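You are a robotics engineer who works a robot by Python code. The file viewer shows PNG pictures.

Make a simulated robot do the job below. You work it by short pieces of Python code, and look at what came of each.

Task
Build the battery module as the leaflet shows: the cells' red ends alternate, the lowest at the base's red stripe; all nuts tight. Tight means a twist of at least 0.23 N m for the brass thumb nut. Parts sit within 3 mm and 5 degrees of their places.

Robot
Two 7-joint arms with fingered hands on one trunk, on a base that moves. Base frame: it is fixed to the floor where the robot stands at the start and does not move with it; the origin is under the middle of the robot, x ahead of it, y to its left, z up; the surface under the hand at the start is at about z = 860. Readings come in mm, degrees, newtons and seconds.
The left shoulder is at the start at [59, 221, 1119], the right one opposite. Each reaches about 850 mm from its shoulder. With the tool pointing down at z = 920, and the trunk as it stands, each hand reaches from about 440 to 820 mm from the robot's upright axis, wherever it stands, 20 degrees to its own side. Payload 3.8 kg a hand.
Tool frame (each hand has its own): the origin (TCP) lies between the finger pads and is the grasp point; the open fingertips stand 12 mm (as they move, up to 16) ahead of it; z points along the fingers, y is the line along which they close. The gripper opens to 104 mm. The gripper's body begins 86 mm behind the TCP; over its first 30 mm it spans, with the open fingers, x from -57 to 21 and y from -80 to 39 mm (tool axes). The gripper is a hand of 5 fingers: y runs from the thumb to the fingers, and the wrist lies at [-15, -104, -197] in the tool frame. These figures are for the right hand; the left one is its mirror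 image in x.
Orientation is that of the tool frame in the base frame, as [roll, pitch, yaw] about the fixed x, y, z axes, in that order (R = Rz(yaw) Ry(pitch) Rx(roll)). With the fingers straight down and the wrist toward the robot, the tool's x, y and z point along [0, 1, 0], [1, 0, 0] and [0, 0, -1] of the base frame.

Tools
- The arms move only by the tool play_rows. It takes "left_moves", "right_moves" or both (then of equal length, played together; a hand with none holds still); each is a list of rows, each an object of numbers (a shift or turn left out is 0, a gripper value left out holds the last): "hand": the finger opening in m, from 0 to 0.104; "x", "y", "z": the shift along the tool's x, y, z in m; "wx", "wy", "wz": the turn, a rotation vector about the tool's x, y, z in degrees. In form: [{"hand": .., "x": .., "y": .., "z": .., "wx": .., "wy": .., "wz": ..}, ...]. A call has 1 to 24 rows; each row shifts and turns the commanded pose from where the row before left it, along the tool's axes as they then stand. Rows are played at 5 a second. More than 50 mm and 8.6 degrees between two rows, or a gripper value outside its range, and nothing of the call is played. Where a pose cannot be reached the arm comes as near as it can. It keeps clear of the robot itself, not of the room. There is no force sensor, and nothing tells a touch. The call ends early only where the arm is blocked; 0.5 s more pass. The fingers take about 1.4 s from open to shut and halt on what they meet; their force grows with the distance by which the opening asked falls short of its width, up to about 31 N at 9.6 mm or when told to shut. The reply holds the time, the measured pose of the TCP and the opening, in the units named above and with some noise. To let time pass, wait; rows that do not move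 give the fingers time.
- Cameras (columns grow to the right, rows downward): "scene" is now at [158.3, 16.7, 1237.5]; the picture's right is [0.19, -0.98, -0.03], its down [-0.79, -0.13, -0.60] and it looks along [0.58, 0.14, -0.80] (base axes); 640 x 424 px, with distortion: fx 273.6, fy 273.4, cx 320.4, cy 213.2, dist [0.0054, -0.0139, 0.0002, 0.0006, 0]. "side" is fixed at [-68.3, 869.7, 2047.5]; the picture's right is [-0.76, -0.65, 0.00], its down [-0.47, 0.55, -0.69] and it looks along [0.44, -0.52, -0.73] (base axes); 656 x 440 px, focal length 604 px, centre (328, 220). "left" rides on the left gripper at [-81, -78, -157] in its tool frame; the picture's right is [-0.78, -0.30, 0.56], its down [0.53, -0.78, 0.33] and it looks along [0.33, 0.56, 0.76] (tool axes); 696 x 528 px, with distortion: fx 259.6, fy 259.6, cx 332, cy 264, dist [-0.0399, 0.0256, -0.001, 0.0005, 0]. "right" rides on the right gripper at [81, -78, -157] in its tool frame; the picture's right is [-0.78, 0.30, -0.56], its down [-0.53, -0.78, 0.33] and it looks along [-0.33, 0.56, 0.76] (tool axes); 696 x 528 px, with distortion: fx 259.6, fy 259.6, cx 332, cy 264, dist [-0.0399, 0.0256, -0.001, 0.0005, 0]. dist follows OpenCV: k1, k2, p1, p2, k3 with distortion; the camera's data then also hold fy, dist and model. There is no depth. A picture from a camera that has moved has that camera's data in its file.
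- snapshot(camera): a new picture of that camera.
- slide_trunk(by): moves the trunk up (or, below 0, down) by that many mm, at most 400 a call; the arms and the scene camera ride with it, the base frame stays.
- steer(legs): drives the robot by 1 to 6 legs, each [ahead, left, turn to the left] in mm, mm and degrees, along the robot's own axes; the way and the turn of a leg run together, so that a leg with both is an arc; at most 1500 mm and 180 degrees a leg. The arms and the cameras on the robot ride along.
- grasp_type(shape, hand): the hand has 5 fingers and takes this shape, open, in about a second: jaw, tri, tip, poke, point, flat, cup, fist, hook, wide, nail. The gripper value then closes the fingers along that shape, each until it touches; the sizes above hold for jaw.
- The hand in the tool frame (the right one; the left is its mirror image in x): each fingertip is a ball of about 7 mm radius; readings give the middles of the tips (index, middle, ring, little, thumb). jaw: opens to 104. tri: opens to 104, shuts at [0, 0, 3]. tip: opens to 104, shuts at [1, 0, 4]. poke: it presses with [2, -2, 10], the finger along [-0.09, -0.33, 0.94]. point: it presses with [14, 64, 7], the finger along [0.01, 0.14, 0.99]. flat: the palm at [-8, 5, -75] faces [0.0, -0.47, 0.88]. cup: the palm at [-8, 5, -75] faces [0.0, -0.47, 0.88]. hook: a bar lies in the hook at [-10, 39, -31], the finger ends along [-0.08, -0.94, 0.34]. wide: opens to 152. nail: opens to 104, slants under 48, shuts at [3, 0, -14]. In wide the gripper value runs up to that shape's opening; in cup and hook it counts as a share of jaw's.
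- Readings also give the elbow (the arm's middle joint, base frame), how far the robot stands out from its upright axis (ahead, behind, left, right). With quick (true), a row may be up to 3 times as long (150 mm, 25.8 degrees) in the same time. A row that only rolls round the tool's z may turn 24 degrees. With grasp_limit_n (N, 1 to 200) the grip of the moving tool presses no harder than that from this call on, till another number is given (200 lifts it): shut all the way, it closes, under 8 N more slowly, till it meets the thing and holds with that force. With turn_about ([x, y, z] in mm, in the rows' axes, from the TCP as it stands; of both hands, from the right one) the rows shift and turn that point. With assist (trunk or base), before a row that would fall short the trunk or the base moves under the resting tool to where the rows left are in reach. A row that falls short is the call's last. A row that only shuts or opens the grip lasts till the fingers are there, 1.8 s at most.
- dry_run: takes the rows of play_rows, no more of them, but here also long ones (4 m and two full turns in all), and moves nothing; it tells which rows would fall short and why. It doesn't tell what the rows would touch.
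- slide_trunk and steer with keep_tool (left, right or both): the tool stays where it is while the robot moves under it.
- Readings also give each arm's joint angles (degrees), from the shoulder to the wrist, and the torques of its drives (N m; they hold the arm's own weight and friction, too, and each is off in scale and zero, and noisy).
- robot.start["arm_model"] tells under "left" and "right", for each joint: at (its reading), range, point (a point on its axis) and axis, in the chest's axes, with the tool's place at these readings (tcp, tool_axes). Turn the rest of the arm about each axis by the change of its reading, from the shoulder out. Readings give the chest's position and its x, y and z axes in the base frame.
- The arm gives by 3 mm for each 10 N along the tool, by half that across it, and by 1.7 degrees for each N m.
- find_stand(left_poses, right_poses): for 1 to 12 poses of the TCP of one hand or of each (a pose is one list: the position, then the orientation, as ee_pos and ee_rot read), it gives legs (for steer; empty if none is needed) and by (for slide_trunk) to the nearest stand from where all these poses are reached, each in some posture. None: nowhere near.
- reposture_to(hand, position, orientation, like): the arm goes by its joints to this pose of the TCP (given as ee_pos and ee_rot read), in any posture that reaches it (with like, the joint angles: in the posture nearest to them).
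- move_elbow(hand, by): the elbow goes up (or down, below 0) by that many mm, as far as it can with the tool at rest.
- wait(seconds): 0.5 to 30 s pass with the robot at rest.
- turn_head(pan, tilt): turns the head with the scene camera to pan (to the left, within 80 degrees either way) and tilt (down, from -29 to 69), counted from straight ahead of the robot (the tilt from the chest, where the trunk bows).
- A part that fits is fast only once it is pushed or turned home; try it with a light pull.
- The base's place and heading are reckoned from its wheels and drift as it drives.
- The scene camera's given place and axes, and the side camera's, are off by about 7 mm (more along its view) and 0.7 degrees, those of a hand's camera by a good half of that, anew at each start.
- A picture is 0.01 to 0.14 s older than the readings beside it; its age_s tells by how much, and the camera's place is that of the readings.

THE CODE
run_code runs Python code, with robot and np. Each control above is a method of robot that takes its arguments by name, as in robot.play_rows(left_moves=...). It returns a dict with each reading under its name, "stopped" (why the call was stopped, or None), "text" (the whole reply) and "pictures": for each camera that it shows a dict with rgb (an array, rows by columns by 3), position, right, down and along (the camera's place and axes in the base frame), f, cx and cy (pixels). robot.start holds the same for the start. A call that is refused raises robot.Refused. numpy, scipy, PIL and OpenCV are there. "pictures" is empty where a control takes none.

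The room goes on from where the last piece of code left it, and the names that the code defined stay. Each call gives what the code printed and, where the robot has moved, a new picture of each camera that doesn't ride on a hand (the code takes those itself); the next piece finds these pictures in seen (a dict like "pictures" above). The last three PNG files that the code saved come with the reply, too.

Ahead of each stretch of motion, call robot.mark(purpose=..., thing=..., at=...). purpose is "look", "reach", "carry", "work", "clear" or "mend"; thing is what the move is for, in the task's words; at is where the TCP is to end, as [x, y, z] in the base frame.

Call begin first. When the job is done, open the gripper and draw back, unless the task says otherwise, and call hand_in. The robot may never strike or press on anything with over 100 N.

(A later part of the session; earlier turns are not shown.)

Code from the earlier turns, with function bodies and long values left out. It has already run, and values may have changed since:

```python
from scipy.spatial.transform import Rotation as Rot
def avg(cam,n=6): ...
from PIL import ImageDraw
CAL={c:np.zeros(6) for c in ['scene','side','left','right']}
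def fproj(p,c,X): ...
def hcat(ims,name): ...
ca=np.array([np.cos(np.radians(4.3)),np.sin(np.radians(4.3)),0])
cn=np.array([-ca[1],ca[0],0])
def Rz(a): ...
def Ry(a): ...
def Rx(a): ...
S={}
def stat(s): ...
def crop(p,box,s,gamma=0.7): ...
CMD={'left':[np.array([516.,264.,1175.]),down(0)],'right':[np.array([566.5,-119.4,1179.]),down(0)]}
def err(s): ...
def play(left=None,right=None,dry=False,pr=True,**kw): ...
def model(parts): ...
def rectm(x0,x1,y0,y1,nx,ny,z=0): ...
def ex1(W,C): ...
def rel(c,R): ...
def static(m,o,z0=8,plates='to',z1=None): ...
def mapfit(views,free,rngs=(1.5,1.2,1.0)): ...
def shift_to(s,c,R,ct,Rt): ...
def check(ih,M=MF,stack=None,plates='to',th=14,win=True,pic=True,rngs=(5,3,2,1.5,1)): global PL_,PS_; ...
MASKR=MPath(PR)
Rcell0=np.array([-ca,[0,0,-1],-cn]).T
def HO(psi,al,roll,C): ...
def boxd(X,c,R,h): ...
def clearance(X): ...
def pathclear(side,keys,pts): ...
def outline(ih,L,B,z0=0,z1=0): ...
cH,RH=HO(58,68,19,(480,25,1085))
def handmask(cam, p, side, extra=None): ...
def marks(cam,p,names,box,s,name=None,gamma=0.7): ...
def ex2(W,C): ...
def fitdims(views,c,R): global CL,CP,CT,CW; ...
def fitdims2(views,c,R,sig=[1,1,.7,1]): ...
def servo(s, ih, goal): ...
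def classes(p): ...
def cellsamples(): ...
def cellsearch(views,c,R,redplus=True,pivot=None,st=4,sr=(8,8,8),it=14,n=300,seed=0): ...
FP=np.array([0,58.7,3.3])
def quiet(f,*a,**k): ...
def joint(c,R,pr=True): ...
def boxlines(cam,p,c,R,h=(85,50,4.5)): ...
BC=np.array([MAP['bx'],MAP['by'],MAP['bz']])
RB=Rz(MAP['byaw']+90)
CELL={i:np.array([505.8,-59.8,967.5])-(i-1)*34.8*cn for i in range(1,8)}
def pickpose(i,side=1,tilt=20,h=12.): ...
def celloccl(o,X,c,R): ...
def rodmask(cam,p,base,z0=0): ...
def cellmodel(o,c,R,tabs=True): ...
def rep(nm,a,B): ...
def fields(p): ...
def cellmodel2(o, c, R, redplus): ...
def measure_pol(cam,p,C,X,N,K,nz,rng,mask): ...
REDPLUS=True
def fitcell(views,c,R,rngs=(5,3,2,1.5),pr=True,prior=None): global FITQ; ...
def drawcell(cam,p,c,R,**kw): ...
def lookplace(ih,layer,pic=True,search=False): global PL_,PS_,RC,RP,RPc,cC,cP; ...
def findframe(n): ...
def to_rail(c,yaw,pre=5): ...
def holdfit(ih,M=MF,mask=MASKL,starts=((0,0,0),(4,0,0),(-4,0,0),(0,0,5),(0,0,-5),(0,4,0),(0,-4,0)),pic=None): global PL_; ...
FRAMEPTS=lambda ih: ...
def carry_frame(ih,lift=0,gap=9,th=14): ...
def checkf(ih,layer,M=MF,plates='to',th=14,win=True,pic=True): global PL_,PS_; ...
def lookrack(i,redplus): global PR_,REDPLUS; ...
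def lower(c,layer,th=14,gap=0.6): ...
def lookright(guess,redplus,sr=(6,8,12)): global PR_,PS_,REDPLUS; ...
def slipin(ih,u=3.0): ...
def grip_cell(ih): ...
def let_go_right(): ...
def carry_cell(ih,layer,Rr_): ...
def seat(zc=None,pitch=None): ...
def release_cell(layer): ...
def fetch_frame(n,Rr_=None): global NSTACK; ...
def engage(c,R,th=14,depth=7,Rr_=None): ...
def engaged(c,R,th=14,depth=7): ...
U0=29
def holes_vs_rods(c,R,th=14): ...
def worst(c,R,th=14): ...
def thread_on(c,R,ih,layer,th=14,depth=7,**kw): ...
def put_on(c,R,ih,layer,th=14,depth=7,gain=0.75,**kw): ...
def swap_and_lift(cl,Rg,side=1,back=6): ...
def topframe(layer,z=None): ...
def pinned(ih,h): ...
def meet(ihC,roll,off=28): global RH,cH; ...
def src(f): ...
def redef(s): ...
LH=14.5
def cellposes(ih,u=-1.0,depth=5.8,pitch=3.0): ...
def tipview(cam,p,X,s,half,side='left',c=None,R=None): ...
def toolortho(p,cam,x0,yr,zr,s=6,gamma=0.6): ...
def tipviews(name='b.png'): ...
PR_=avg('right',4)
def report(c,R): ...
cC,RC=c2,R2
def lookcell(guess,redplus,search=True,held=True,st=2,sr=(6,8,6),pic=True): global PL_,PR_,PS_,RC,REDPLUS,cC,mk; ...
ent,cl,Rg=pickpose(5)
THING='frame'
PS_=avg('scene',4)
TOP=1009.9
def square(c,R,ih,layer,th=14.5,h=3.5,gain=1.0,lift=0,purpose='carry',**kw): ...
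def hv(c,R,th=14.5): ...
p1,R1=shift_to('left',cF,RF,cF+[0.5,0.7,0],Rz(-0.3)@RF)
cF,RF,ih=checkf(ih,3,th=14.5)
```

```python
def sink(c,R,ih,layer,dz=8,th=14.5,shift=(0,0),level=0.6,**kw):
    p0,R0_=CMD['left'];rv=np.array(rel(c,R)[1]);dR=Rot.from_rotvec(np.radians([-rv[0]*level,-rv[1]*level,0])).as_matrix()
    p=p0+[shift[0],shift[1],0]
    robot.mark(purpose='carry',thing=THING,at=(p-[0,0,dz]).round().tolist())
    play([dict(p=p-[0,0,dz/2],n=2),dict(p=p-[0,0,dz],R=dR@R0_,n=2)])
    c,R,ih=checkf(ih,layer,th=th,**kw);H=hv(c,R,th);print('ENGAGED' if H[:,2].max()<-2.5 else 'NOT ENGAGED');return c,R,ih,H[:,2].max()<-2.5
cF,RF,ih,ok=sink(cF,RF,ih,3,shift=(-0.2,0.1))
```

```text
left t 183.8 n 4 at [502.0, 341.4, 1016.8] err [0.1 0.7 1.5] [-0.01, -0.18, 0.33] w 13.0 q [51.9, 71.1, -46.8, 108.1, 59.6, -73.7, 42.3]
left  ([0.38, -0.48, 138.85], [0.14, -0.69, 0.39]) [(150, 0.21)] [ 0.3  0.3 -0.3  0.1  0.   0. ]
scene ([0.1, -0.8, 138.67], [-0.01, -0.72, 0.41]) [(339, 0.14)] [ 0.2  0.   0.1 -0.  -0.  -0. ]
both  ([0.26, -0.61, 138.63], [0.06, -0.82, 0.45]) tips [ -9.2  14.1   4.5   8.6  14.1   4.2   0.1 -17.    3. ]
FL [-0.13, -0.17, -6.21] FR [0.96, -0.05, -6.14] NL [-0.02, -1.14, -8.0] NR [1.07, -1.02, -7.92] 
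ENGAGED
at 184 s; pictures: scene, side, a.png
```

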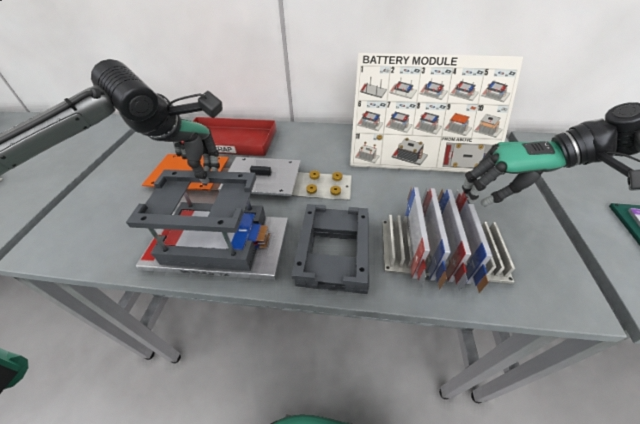

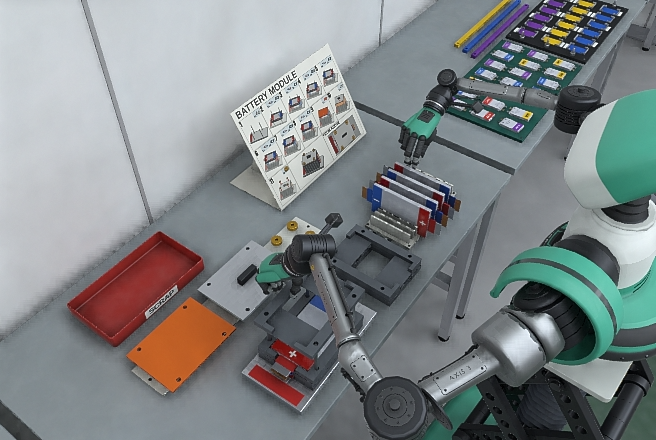

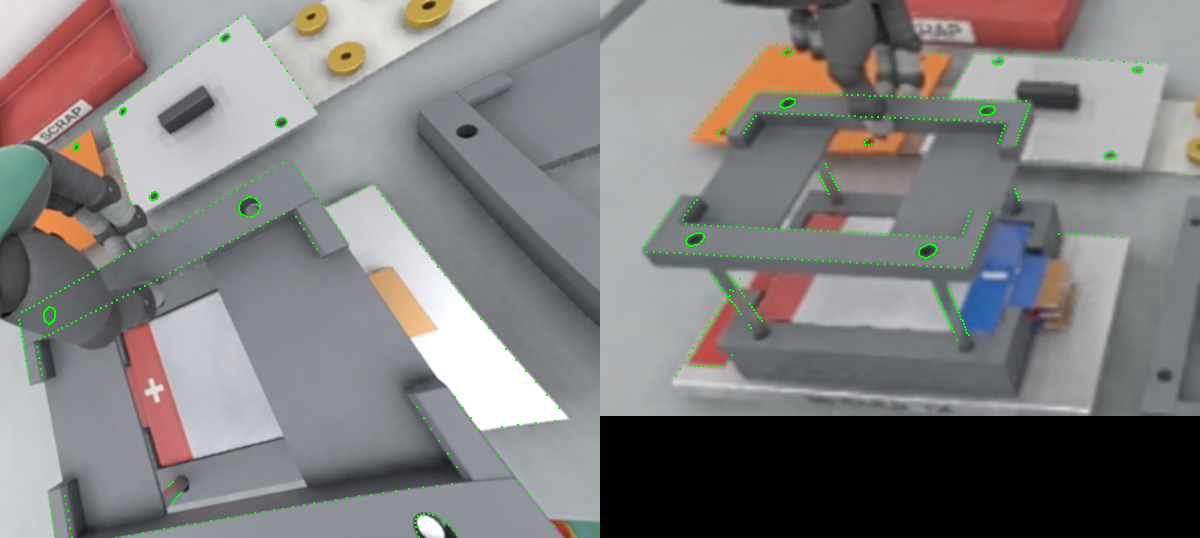

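```python
print({i:CELL[i].round(1).tolist() for i in (2,3,4,5)} if isinstance(CELL,dict) else CELL, ca,cn)
stat('right');print(err('right'))
def lookrack2(i,redplus,pic=True):
    global REDPLUS,PR_,PS_
    REDPLUS=redplus;PR_=avg('right',3);PS_=avg('scene',2);c0=CELL[i]-[0,0,49.5]
    pri=lambda c2,R2:np.r_[(c2-c0)/[1.5,1.5,0.8],np.degrees(Rot.from_matrix(R2@Rcell0.T).as_rotvec())/[0.7,0.1,0.3]]
    c,R=fitcell([('right',PR_,MASKR,1)],c0,Rcell0,rngs=(3,2,1.5),prior=pri,pr=False)
    d=c-R@[0,49.5,0]-CELL[i];print('cell',i,'top off',d,FITQ,np.degrees(Rot.from_matrix(R@Rcell0.T).as_rotvec()))
    if pic:
        M=model([rectm(84.3,4.6,0)]) if False else None
        ims=[]
        for cam,p,sz in(('right',PR_,800),('scene',PS_,600)):
            X=np.vstack([CELL[j]+np.array([u*ca+s*4.6*cn for u in np.arange(-84,85,3) for s in(1,-1)]) for j in(i,i-1) if j>=2])
            uv=fproj(p,CAL[cam],X);lo=np.maximum(uv.min(0)-25,0).astype(int);hi=np.minimum(uv.max(0)+25,p['rgb'].shape[1::-1]).astype(int);s=sz/max(hi-lo)
            im=crop(p,(*lo,*hi),s,1.0);dd=ImageDraw.Draw(im)
            for a in (uv-lo+.5)*s: dd.ellipse([a[0]-1,a[1]-1,a[0]+1,a[1]+1],fill=(0,255,0))
            ims.append(im)
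        hcat(ims,'a.png')
    return d
d5=lookrack2(5,False)
```

```text
{2: [508.4, -94.5, 967.5], 3: [511.0, -129.2, 967.5], 4: [513.6, -163.9, 967.5], 5: [516.2, -198.6, 967.5]} [1.  0.1 0. ] [-0.1  1.   0. ]
right [544.4, -198.3, 997.0] [159.6, 0.1, -175.7] w 15.3 q [77.6, 44.7, -80.8, 57.6, 139.7, -79.0, -91.7] tq [15.31, 1.09, 8.34, -0.28, 1.1, 0.02, -0.05] tips [[8.3, 15.8, 3.6], [-9.4, 15.9, 3.7], [-25.7, -6.8, -55.9], [-37.2, -8.1, -61.2], [0.0, -17.1, 4.2]]
(array([-0.9,  0.5, -1.9]), array([ 0.4, -0.1,  0.1]))
cell 5 top off [ 0.  -2.6 -0.7] [(138, 0.3)] [0.4 0.  0. ]
at 184 s; pictures: a.png
```

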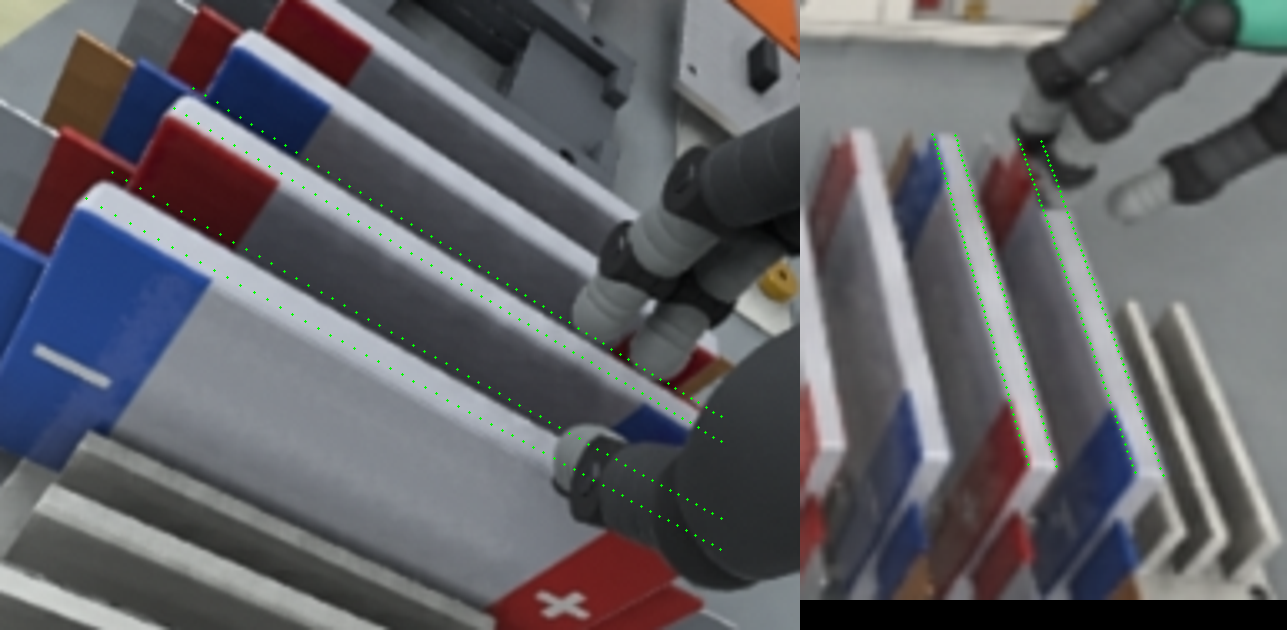

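```python
def lower_and_enter(cF,ih,layer,i,dy,th=14.5):
    global cl,Rg
    L,pe=lower(cF,layer,th=th);ent,cl,Rg=pickpose(i);sh=dy*cn+[0,0,1.0];ent=ent+sh;cl=cl+sh
    robot.mark(purpose='carry',thing='frame',at=pe.round().tolist())
    play(L,[dict(p=ent+[0,0,25],R=Rg,n=2),dict(p=ent,n=4)])
    c,R,ih=checkf(ih,layer,th=th);print('should be z',LH*(layer+1),'right tips',np.array(S['right_fingertips'])[[0,1,4]].ravel());return c,R,ih
cF,RF,ih=lower_and_enter(cF,ih,3,5,-1.5)
```

```text
left t 185.7 n 7 at [501.7, 340.6, 936.8] err [ 0.1 -0.6  1.5] [-0.01, -0.18, 0.23] w 13.1 q [44.3, 69.4, -50.3, 105.2, 52.6, -64.1, 44.9]
right t 185.7 n 7 at [544.1, -200.9, 955.1] err [-1.3 -0.6  0.2] [0.41, -0.07, 0.05] w 15.2 q [73.3, 41.5, -79.8, 52.1, 138.8, -78.8, -96.5]
left  ([-0.4, -0.87, 58.94], [0.23, -0.48, 0.43]) [(150, 0.19)] [-0.9 -0.5  0.  -0.   0.  -0.1]
scene ([-0.67, -1.26, 59.43], [-0.02, -0.3, 0.5]) [(327, 0.13)] [ 0.1  0.1  0.  -0.   0.  -0. ]
both  ([-0.37, -0.84, 58.94], [0.15, -0.35, 0.46]) tips [ -9.2  14.1   4.5   8.5  13.6   4.8  -0.6 -15.6   2.8]
should be z 58.0 right tips [  8.3  15.8   3.6  -9.2  15.4   4.1   0.  -17.1   4.2]
at 186 s; pictures: scene, side, a.png
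```

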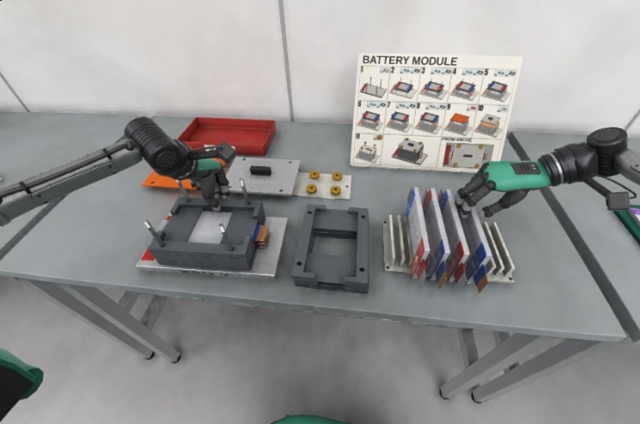

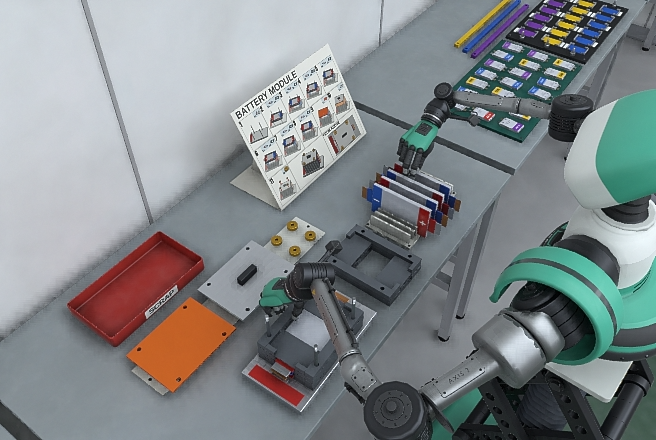

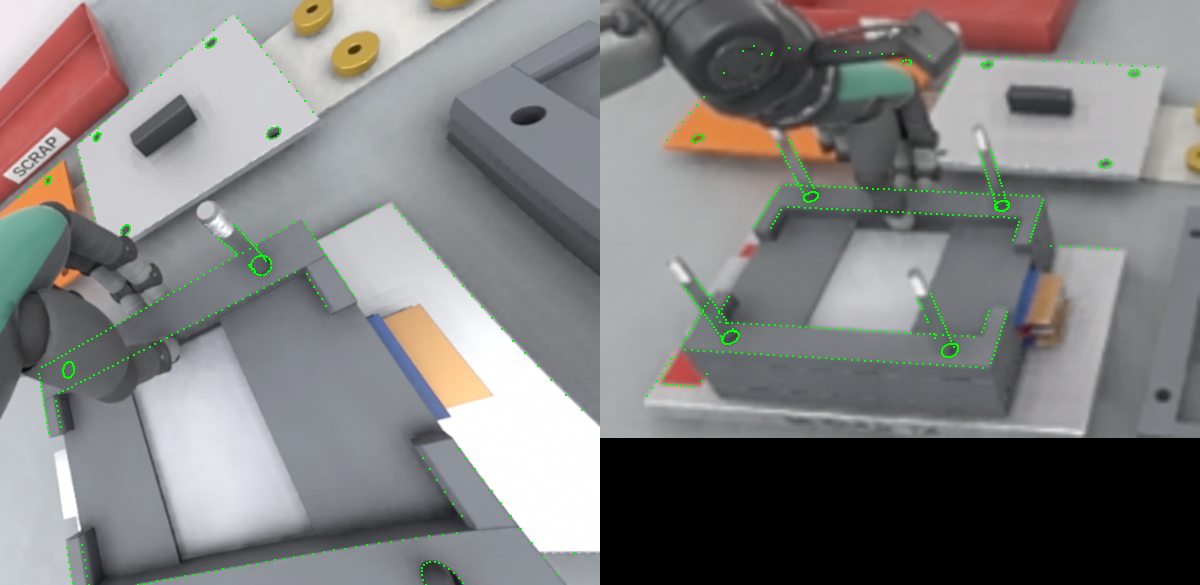

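```python
swap_and_lift(cl,Rg);NSTACK=3;NLAYER=4
Rq=Rcell0@Rz(18);cq=CMD['right'][0]-Rq@[-U0,-35,0]-[0,0,3.5]
ihC=lookright((cq,Rq),False)
_=topframe(4)
```

```text
pinch 5.1 [  8.6  10.9   4.4  -8.5  11.3   4.   -0.8 -11.5   2.8] (array([-2. ,  0.8, -2.2]), array([ 0.2, -0.2,  0.1]))
left t 189.9 n 9 at [499.7, 341.1, 1041.7] err [-1.9 -0.1  1.8] [-0.03, -0.08, 0.23] w 68.4 q [55.1, 71.4, -46.3, 108.6, 61.8, -76.9, 41.6]
right t 189.9 n 9 at [535.8, -196.6, 1102.4] err [-1.5  2.1  1.3] [0.29, 0.12, -0.25] w 4.8 q [89.4, 48.1, -80.6, 66.6, 135.0, -82.6, -76.9]
search score 1.563 [-0.7 -1.8 -0.6 -3.9  2.6 -1. ]
fit [(116, 0.27), (148, 0.45)] c [519.05, -194.97, 1055.8] rpy [-93.56, 16.97, -177.41]
rot [-3.3  1.2 17. ] tips in cell [-21.4 -40.6 -10.2 -37.4 -36.2 -10.6 -28.9 -34.8  10.7] tips [  8.    9.7   3.5  -8.6  10.1   3.1  -0.8 -11.5   2.8]
top frame ([-0.42, -0.55, 57.97], [0.0, 0.02, 0.4]) [(274, 0.14), (346, 0.14)]
at 190 s; pictures: scene, side, a.png
```

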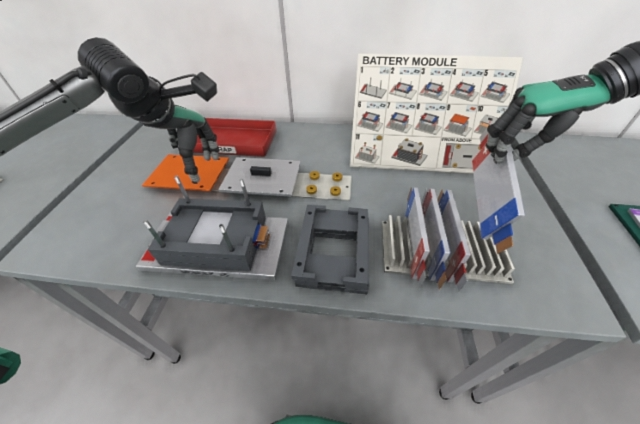

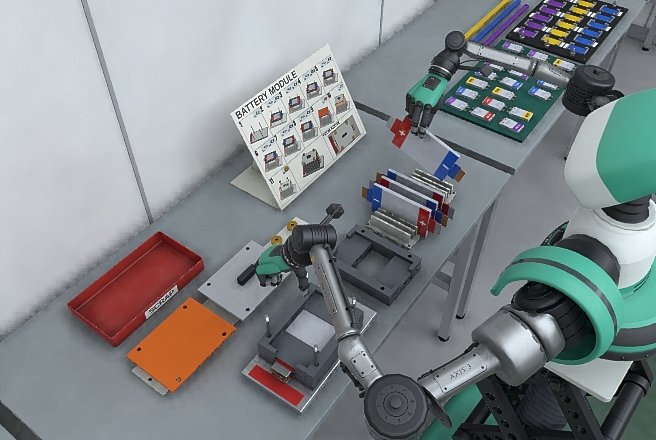

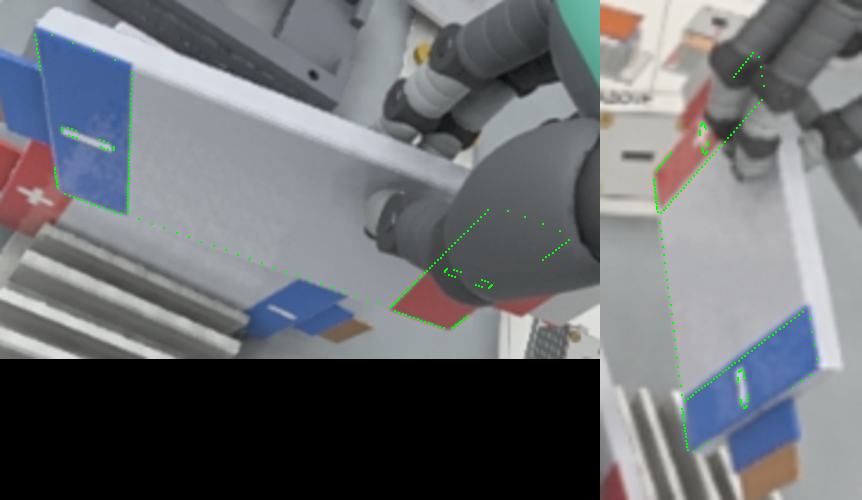

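```python
meet(pinned(ihC,14),19)
ihL=lookcell((cH,RH),False)
```

```text
left {'rods': (61, 6), 'stack': (118, 17), 'rack': (109, 17), 'module': (109, 0)}
right {'rods': (171, 13), 'stack': (97, 8), 'rack': (13, 0), 'module': (161, 13)}
left t 194.1 n 18 at [495.5, 45.8, 1087.8] err [-0.4 -0.4 -1.5] [-0.02, -0.09, 0.13] w 104.0 q [62.8, 29.9, -43.3, 80.6, 90.7, -96.6, 88.0]
right t 194.1 n 18 at [486.6, 3.1, 1124.9] err [1.2 0.1 1.3] [0.24, -0.15, -0.01] w 4.5 q [101.5, 54.1, -101.0, 117.3, 75.0, -16.9, 17.0]
search score 1.534 [-2.1 -0.4 -1.2  1.4 -1.3  2.2]
[(130, 0.31), (125, 0.42), (73, 0.22)] in hand [ 0.2 -1.8 28.5] [ 2.  -1.5  2.1] tips [ -7.9  59.7 -27.4   8.5  60.  -26.7  -3.1 -58.1 -24.2] right [-22.  -40.7 -10.2 -37.6 -34.2 -10.6 -28.7 -33.8  10.6]
at 194 s; pictures: scene, side, a.png
```

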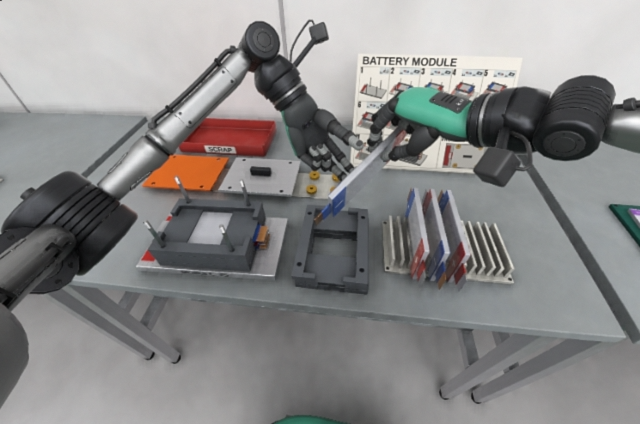

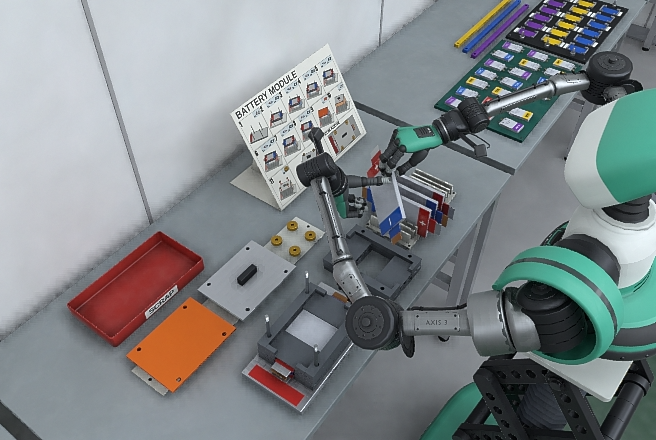

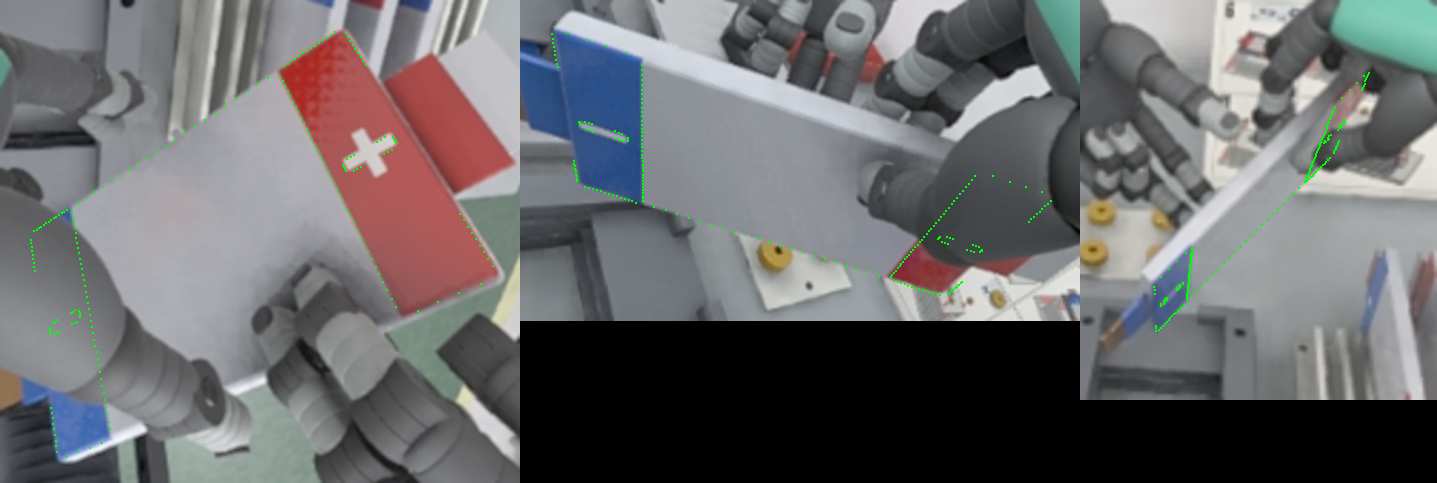

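```python
def slipin(ih,u=-0.5,n=0.8,pitch=2.0,yf=59.2):
    p,R=CMD['left'];c,Rt=p+R@ih[0],R@ih[1];Rh=Rt@Ry(pitch)@Rx(-0.3)
    pd=c+Rt@[u,yf,n]-Rh@FP;pa=pd-Rt@[0,0,14]
    robot.mark(purpose='reach',thing='cell',at=pd.round().tolist())
    play([dict(p=pa,R=Rh,n=2),dict(p=pd,n=3)])
slipin(ihL)
ihL=lookcell((cC,RC),False,search=False);tipviews()
```

```text
left t 195.6 n 5 at [483.4, 25.4, 1080.8] err [ 0.9  0.5 -0.7] [0.48, -0.2, 0.12] w 104.0 q [60.5, 29.0, -43.6, 83.3, 90.4, -94.3, 88.0]
[(119, 0.36), (118, 0.73), (68, 0.2)] in hand [ 0.5 -1.8  3.3] [ 1.6 -2.6  0.1] tips [ -9.2  61.2  -1.4   6.8  61.1  -1.1  -0.8 -57.3   0.5] right [-21.3 -41.5 -10.  -36.9 -35.  -10.4 -27.9 -34.4  10.8]
at 196 s; pictures: scene, side, a.png, b.png
```

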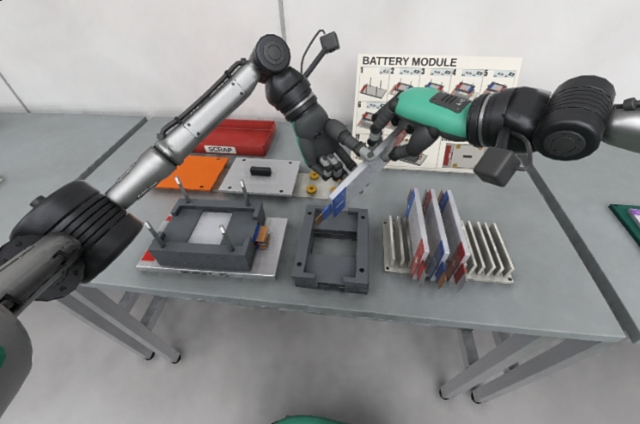

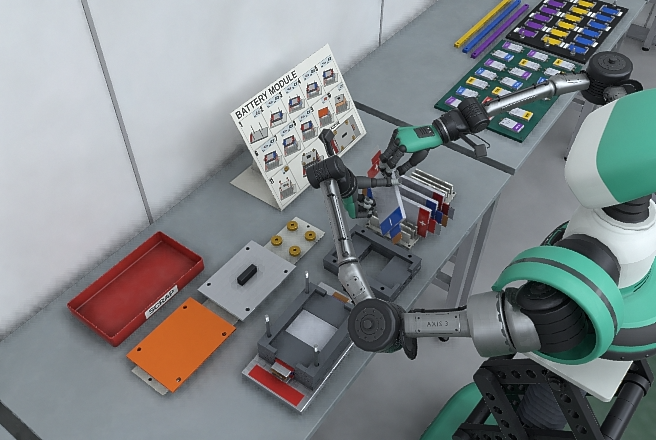

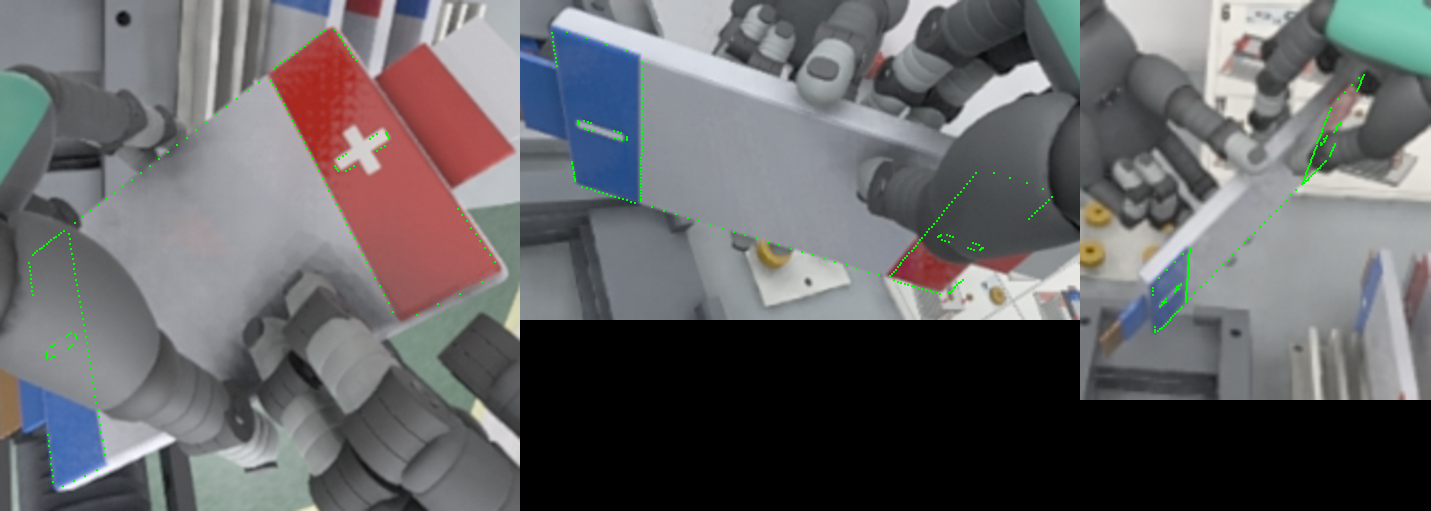

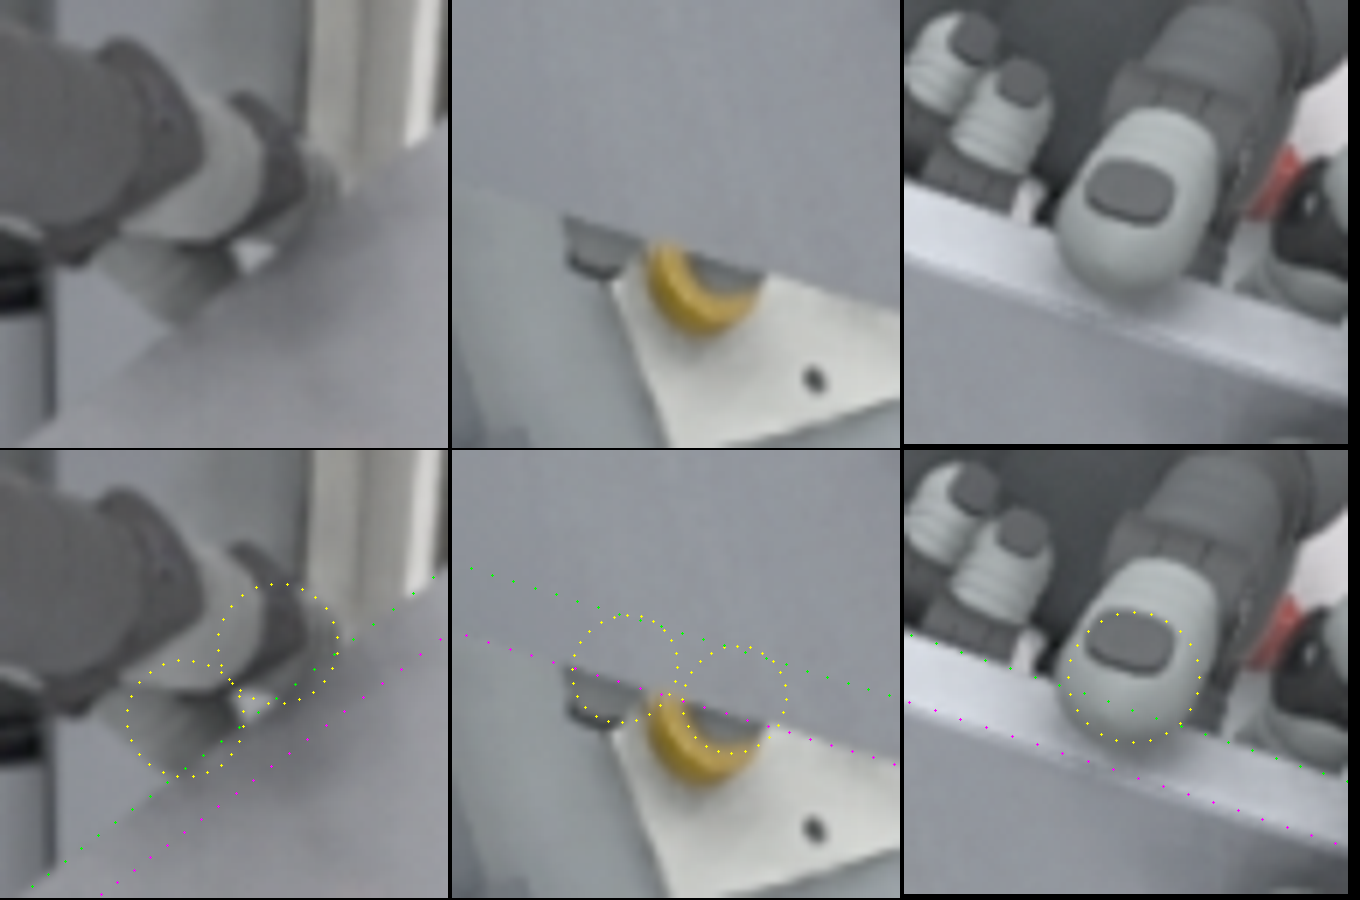

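```python
def grip_cell(ih,nf=0.5,nt=1.0):
    t=(np.array(S['left_fingertips'])[[0,1,4]]-ih[0])@ih[1];nom=(np.array([[-9,58.5,3.2],[9,58.5,3.6],[0,-59,2.3]])-ih[0])@ih[1];t=(t+nom)/2
    df=np.clip(nf-t[:2,2].mean(),-2.5,2.5);dt=np.clip(nt-t[2,2],-3,3);dy=np.clip(0.7-(t[:2,1].mean()+t[2,1])/2,-1.5,1.5);print('deeper',df,dt,'dy',dy)
    p,R=CMD['left'];R2=R@Rx(np.degrees((df-dt)/117));p2=p+R@[0,dy,(df+dt)/2]
    play([dict(p=p2,R=R2,n=1),dict(h=0.0,n=1),dict(n=1)],grasp_limit_n=15)
grip_cell(ihL)
ihL=lookcell((cC,RC),False,search=True,sr=(2,6,2));tipviews()
```

```text
deeper 1.8848910163636419 0.44595398442803047 dy -0.9985190634965406
left t 197.0 n 3 at [483.5, 23.9, 1082.3] err [ 2.  -0.   0.2] [0.34, -0.08, 0.45] w 95.2 q [60.3, 28.9, -43.3, 83.2, 90.9, -94.3, 88.1]
search score 1.527 [ 0.9 -1.8  0.6 -1.  -0.5 -0.3]
[(103, 0.3), (120, 0.28), (72, 0.25)] in hand [ 0.8 -0.7  3.3] [ 0.9 -3.2 -0. ] tips [ -8.3  56.9  -1.1   7.6  55.4  -0.8  -1.3 -54.    1.1] right [-22.3 -40.3 -10.  -37.9 -33.8 -10.3 -29.6 -32.6  10.5]
at 197 s; pictures: scene, side, a.png, b.png
```

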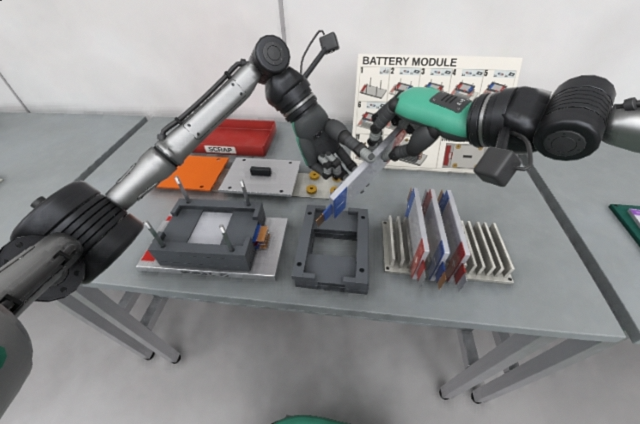

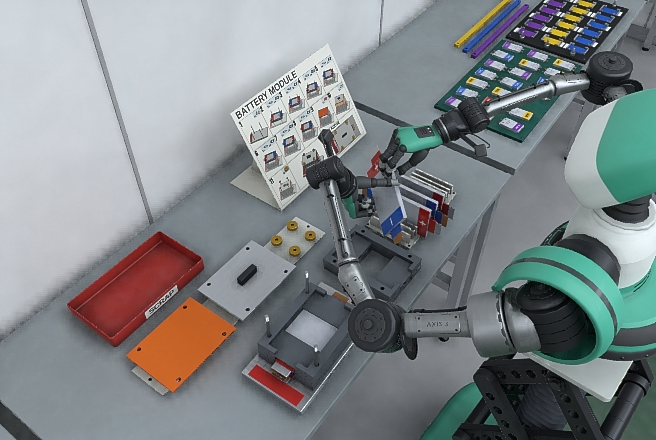

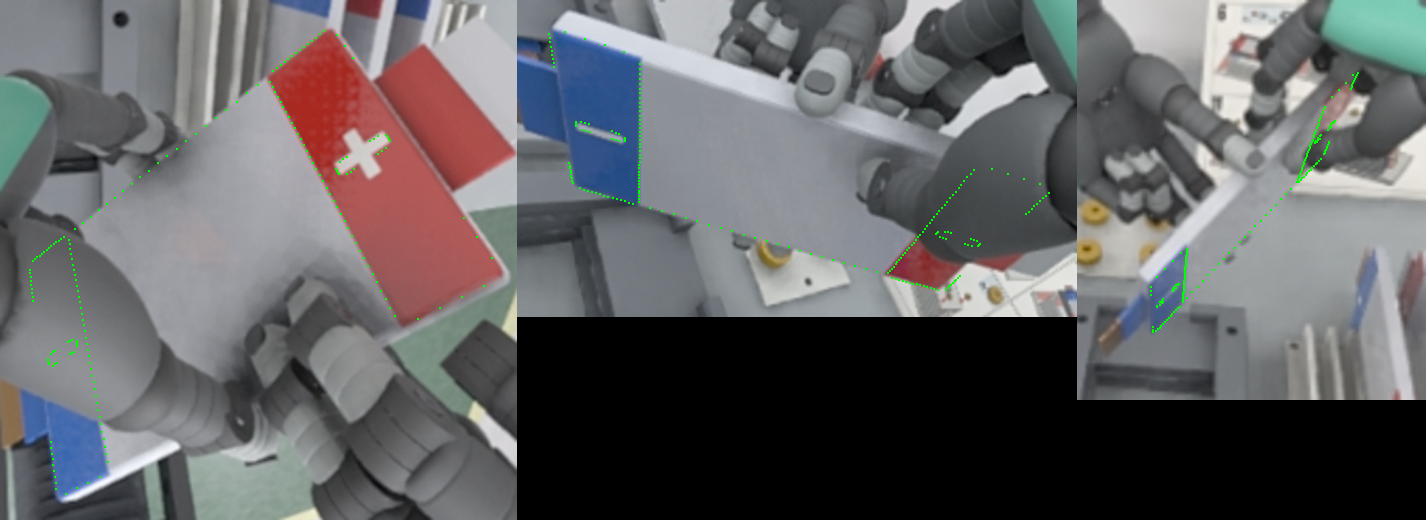

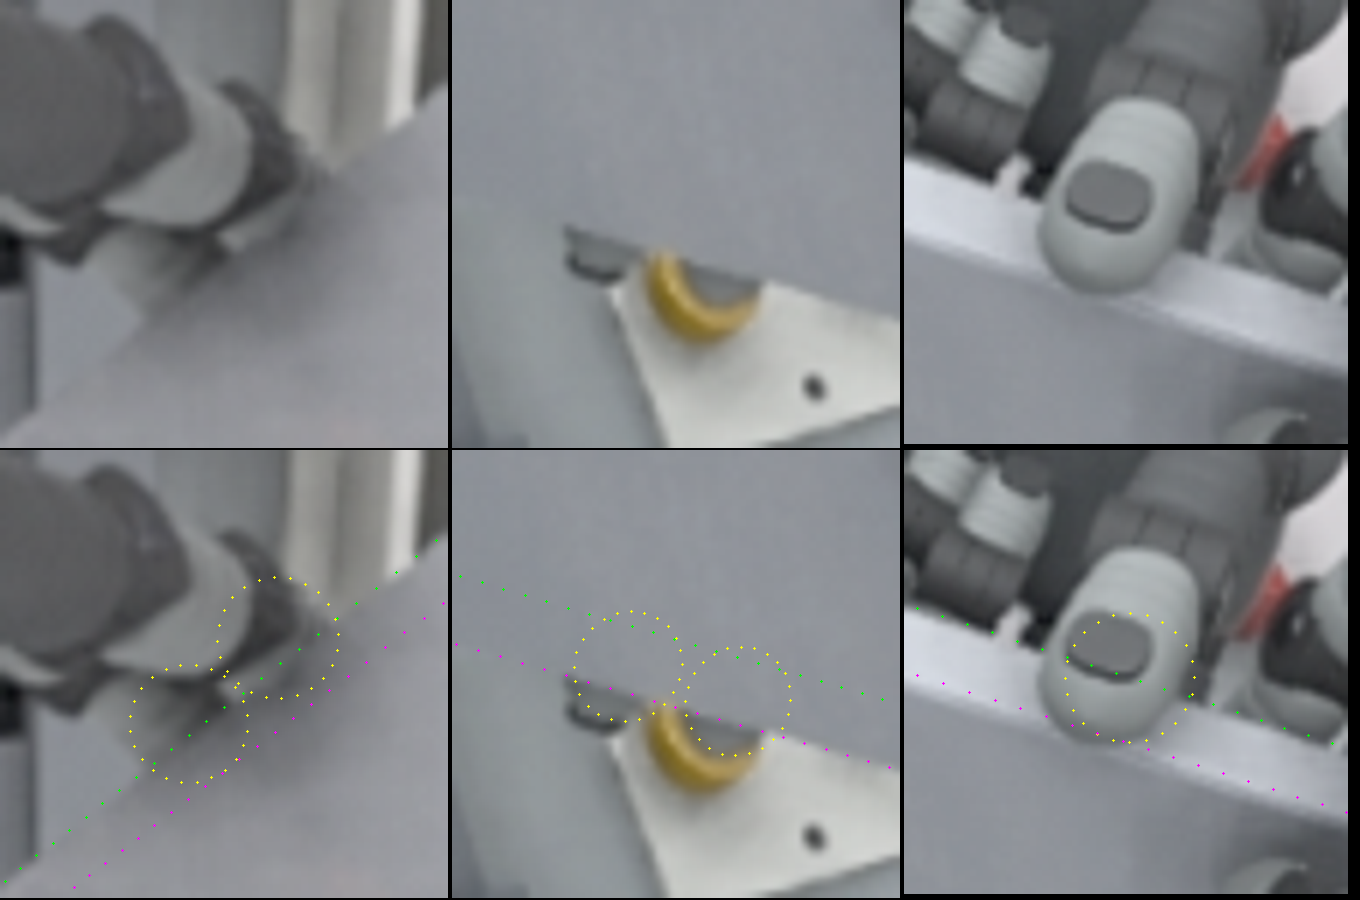

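```python
def tipsn(ih): return ((np.array(S['left_fingertips'])[[0,1,4]]-ih[0])@ih[1])[:,2]
def hand_over_and_carry(layer,redplus,nxt,Rr_=None):
    let_go_right()
    ih=lookcell((cC,RC),redplus,search=False,held=False,pic=False);assert tipsn(ih).min()>-5
    if nxt:
        ent,_,Rg_=pickpose(nxt);Rr_=[dict(p=ent+[0,-1.5,45],R=Rg_,via=[520,-150,1170],h=0.017,n=20)]
    if Rr_: pathclear('right',Rr_,[[0,0,10],[10,20,10],[-10,-20,10]])
    carry_cell(ih,layer,Rr_)
    return lookplace(ih,layer,search=True)
ihL=hand_over_and_carry(4,False,4)
```

```text
[(112, 0.34), (133, 0.66), (119, 0.37)] in hand [1.3 0.3 3.9] [ 1.1 -1.8  0.1] tips [ -8.7  55.9  -1.9   7.4  55.7  -0.8  -2.  -55.1   0.6] right [-33.6 -79.5 -10.8 -50.3 -74.  -10.5 -38.9 -68.4  27.2]
right {'rods': (311, 0), 'stack': (168, 19), 'rack': (13, 19), 'module': (331, 0)}
left {'rods': (9, 18), 'stack': (93, 21), 'rack': (107, 0), 'module': (16, 21)}
left t 205.0 n 22 at [435.6, 334.0, 962.1] err [-1.2  0.4  0.1] [-0.08, 0.07, 0.01] w 96.5 q [38.8, 86.2, -51.6, 126.6, 43.5, -58.4, 58.3]
right t 205.0 n 22 at [543.6, -163.8, 999.4] err [0.9 1.8 0.5] [0.32, -0.28, 0.05] w 16.7 q [78.4, 43.3, -82.6, 61.0, 140.0, -74.7, -89.2]
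search score 1.409 [-0.  -1.7  1.6  2.  -0.3  0.3]
frame ([-0.44, -0.74, 58.0], [0.0, 0.0, 0.38]) [(146, 0.2), (105, 0.22)]
cell vs pocket left [0.39, 2.49, 20.65] [0.56, 3.52, -0.12] [(119, 0.27)]
cell vs pocket both [0.45, 2.33, 20.62] [0.2, 3.91, -0.1] [(119, 0.32), (140, 0.23)]
in hand [ 0.6 -2.3  4.2] tips [ -9.5  58.6  -1.1   7.6  56.3  -0.9  -0.8 -53.5   0.1]
at 205 s; pictures: scene, side, a.png
```

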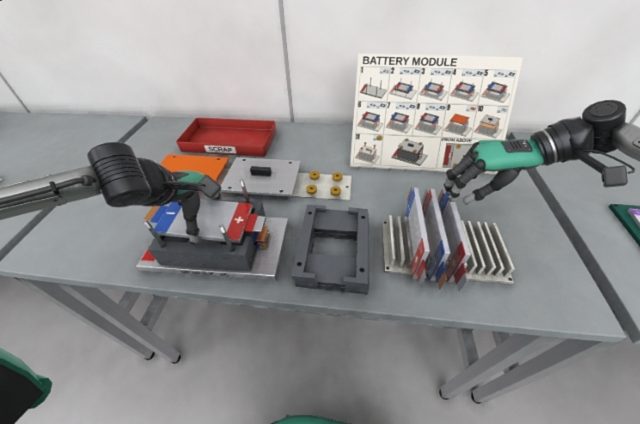

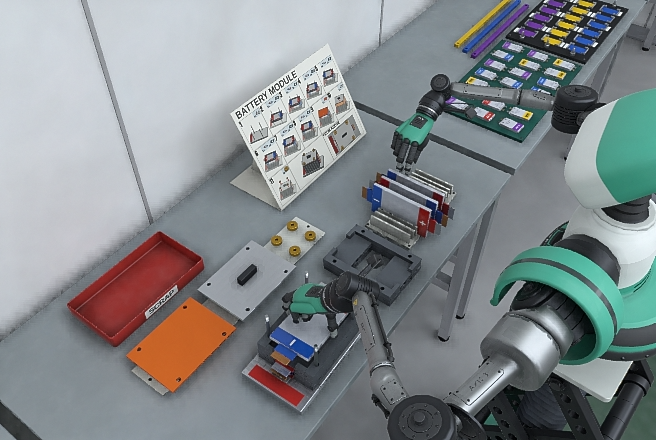

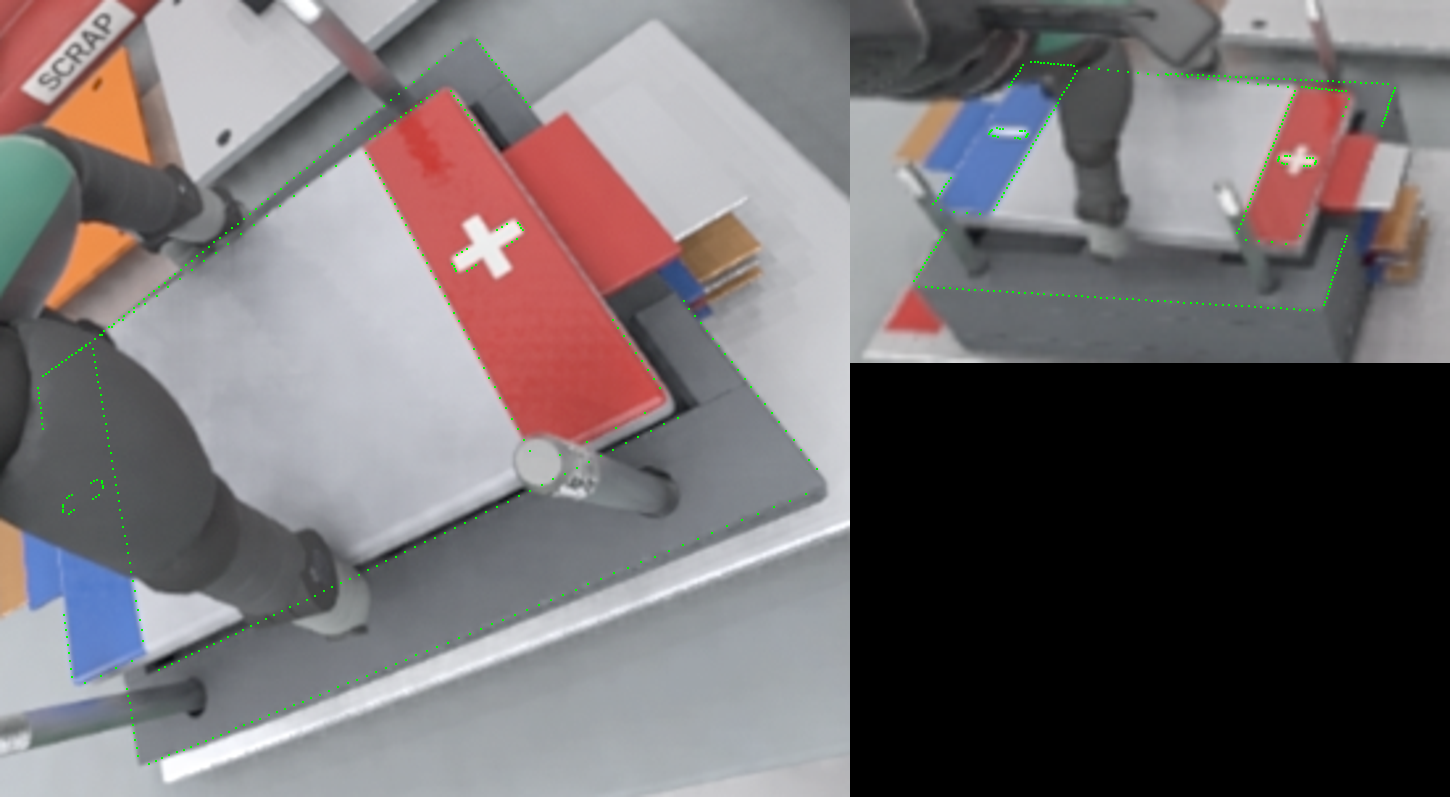

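```python
seat(pitch=5.0)
ihL=lookplace(ihL,4)
```

```text
left t 206.4 n 4 at [438.5, 333.5, 948.3] err [-0.7  0.6 -1. ] [0.34, 0.0, 0.19] w 95.8 q [37.9, 84.0, -52.4, 125.8, 39.9, -59.4, 59.0]
frame ([-0.47, -0.82, 58.0], [0.0, 0.0, 0.4]) [(151, 0.2), (119, 0.18)]
cell vs pocket left [-1.12, 0.27, 8.32] [-0.35, 3.6, -0.17] [(121, 0.26)]
cell vs pocket both [-1.1, 0.2, 8.31] [-0.47, 3.81, -0.17] [(120, 0.29), (140, 0.2)]
in hand [ 0.5 -2.4  4. ] tips [ -8.4  56.8  -0.9   6.5  58.1  -0.2  -0.6 -53.4  -0. ]
at 206 s; pictures: scene, side, a.png
```

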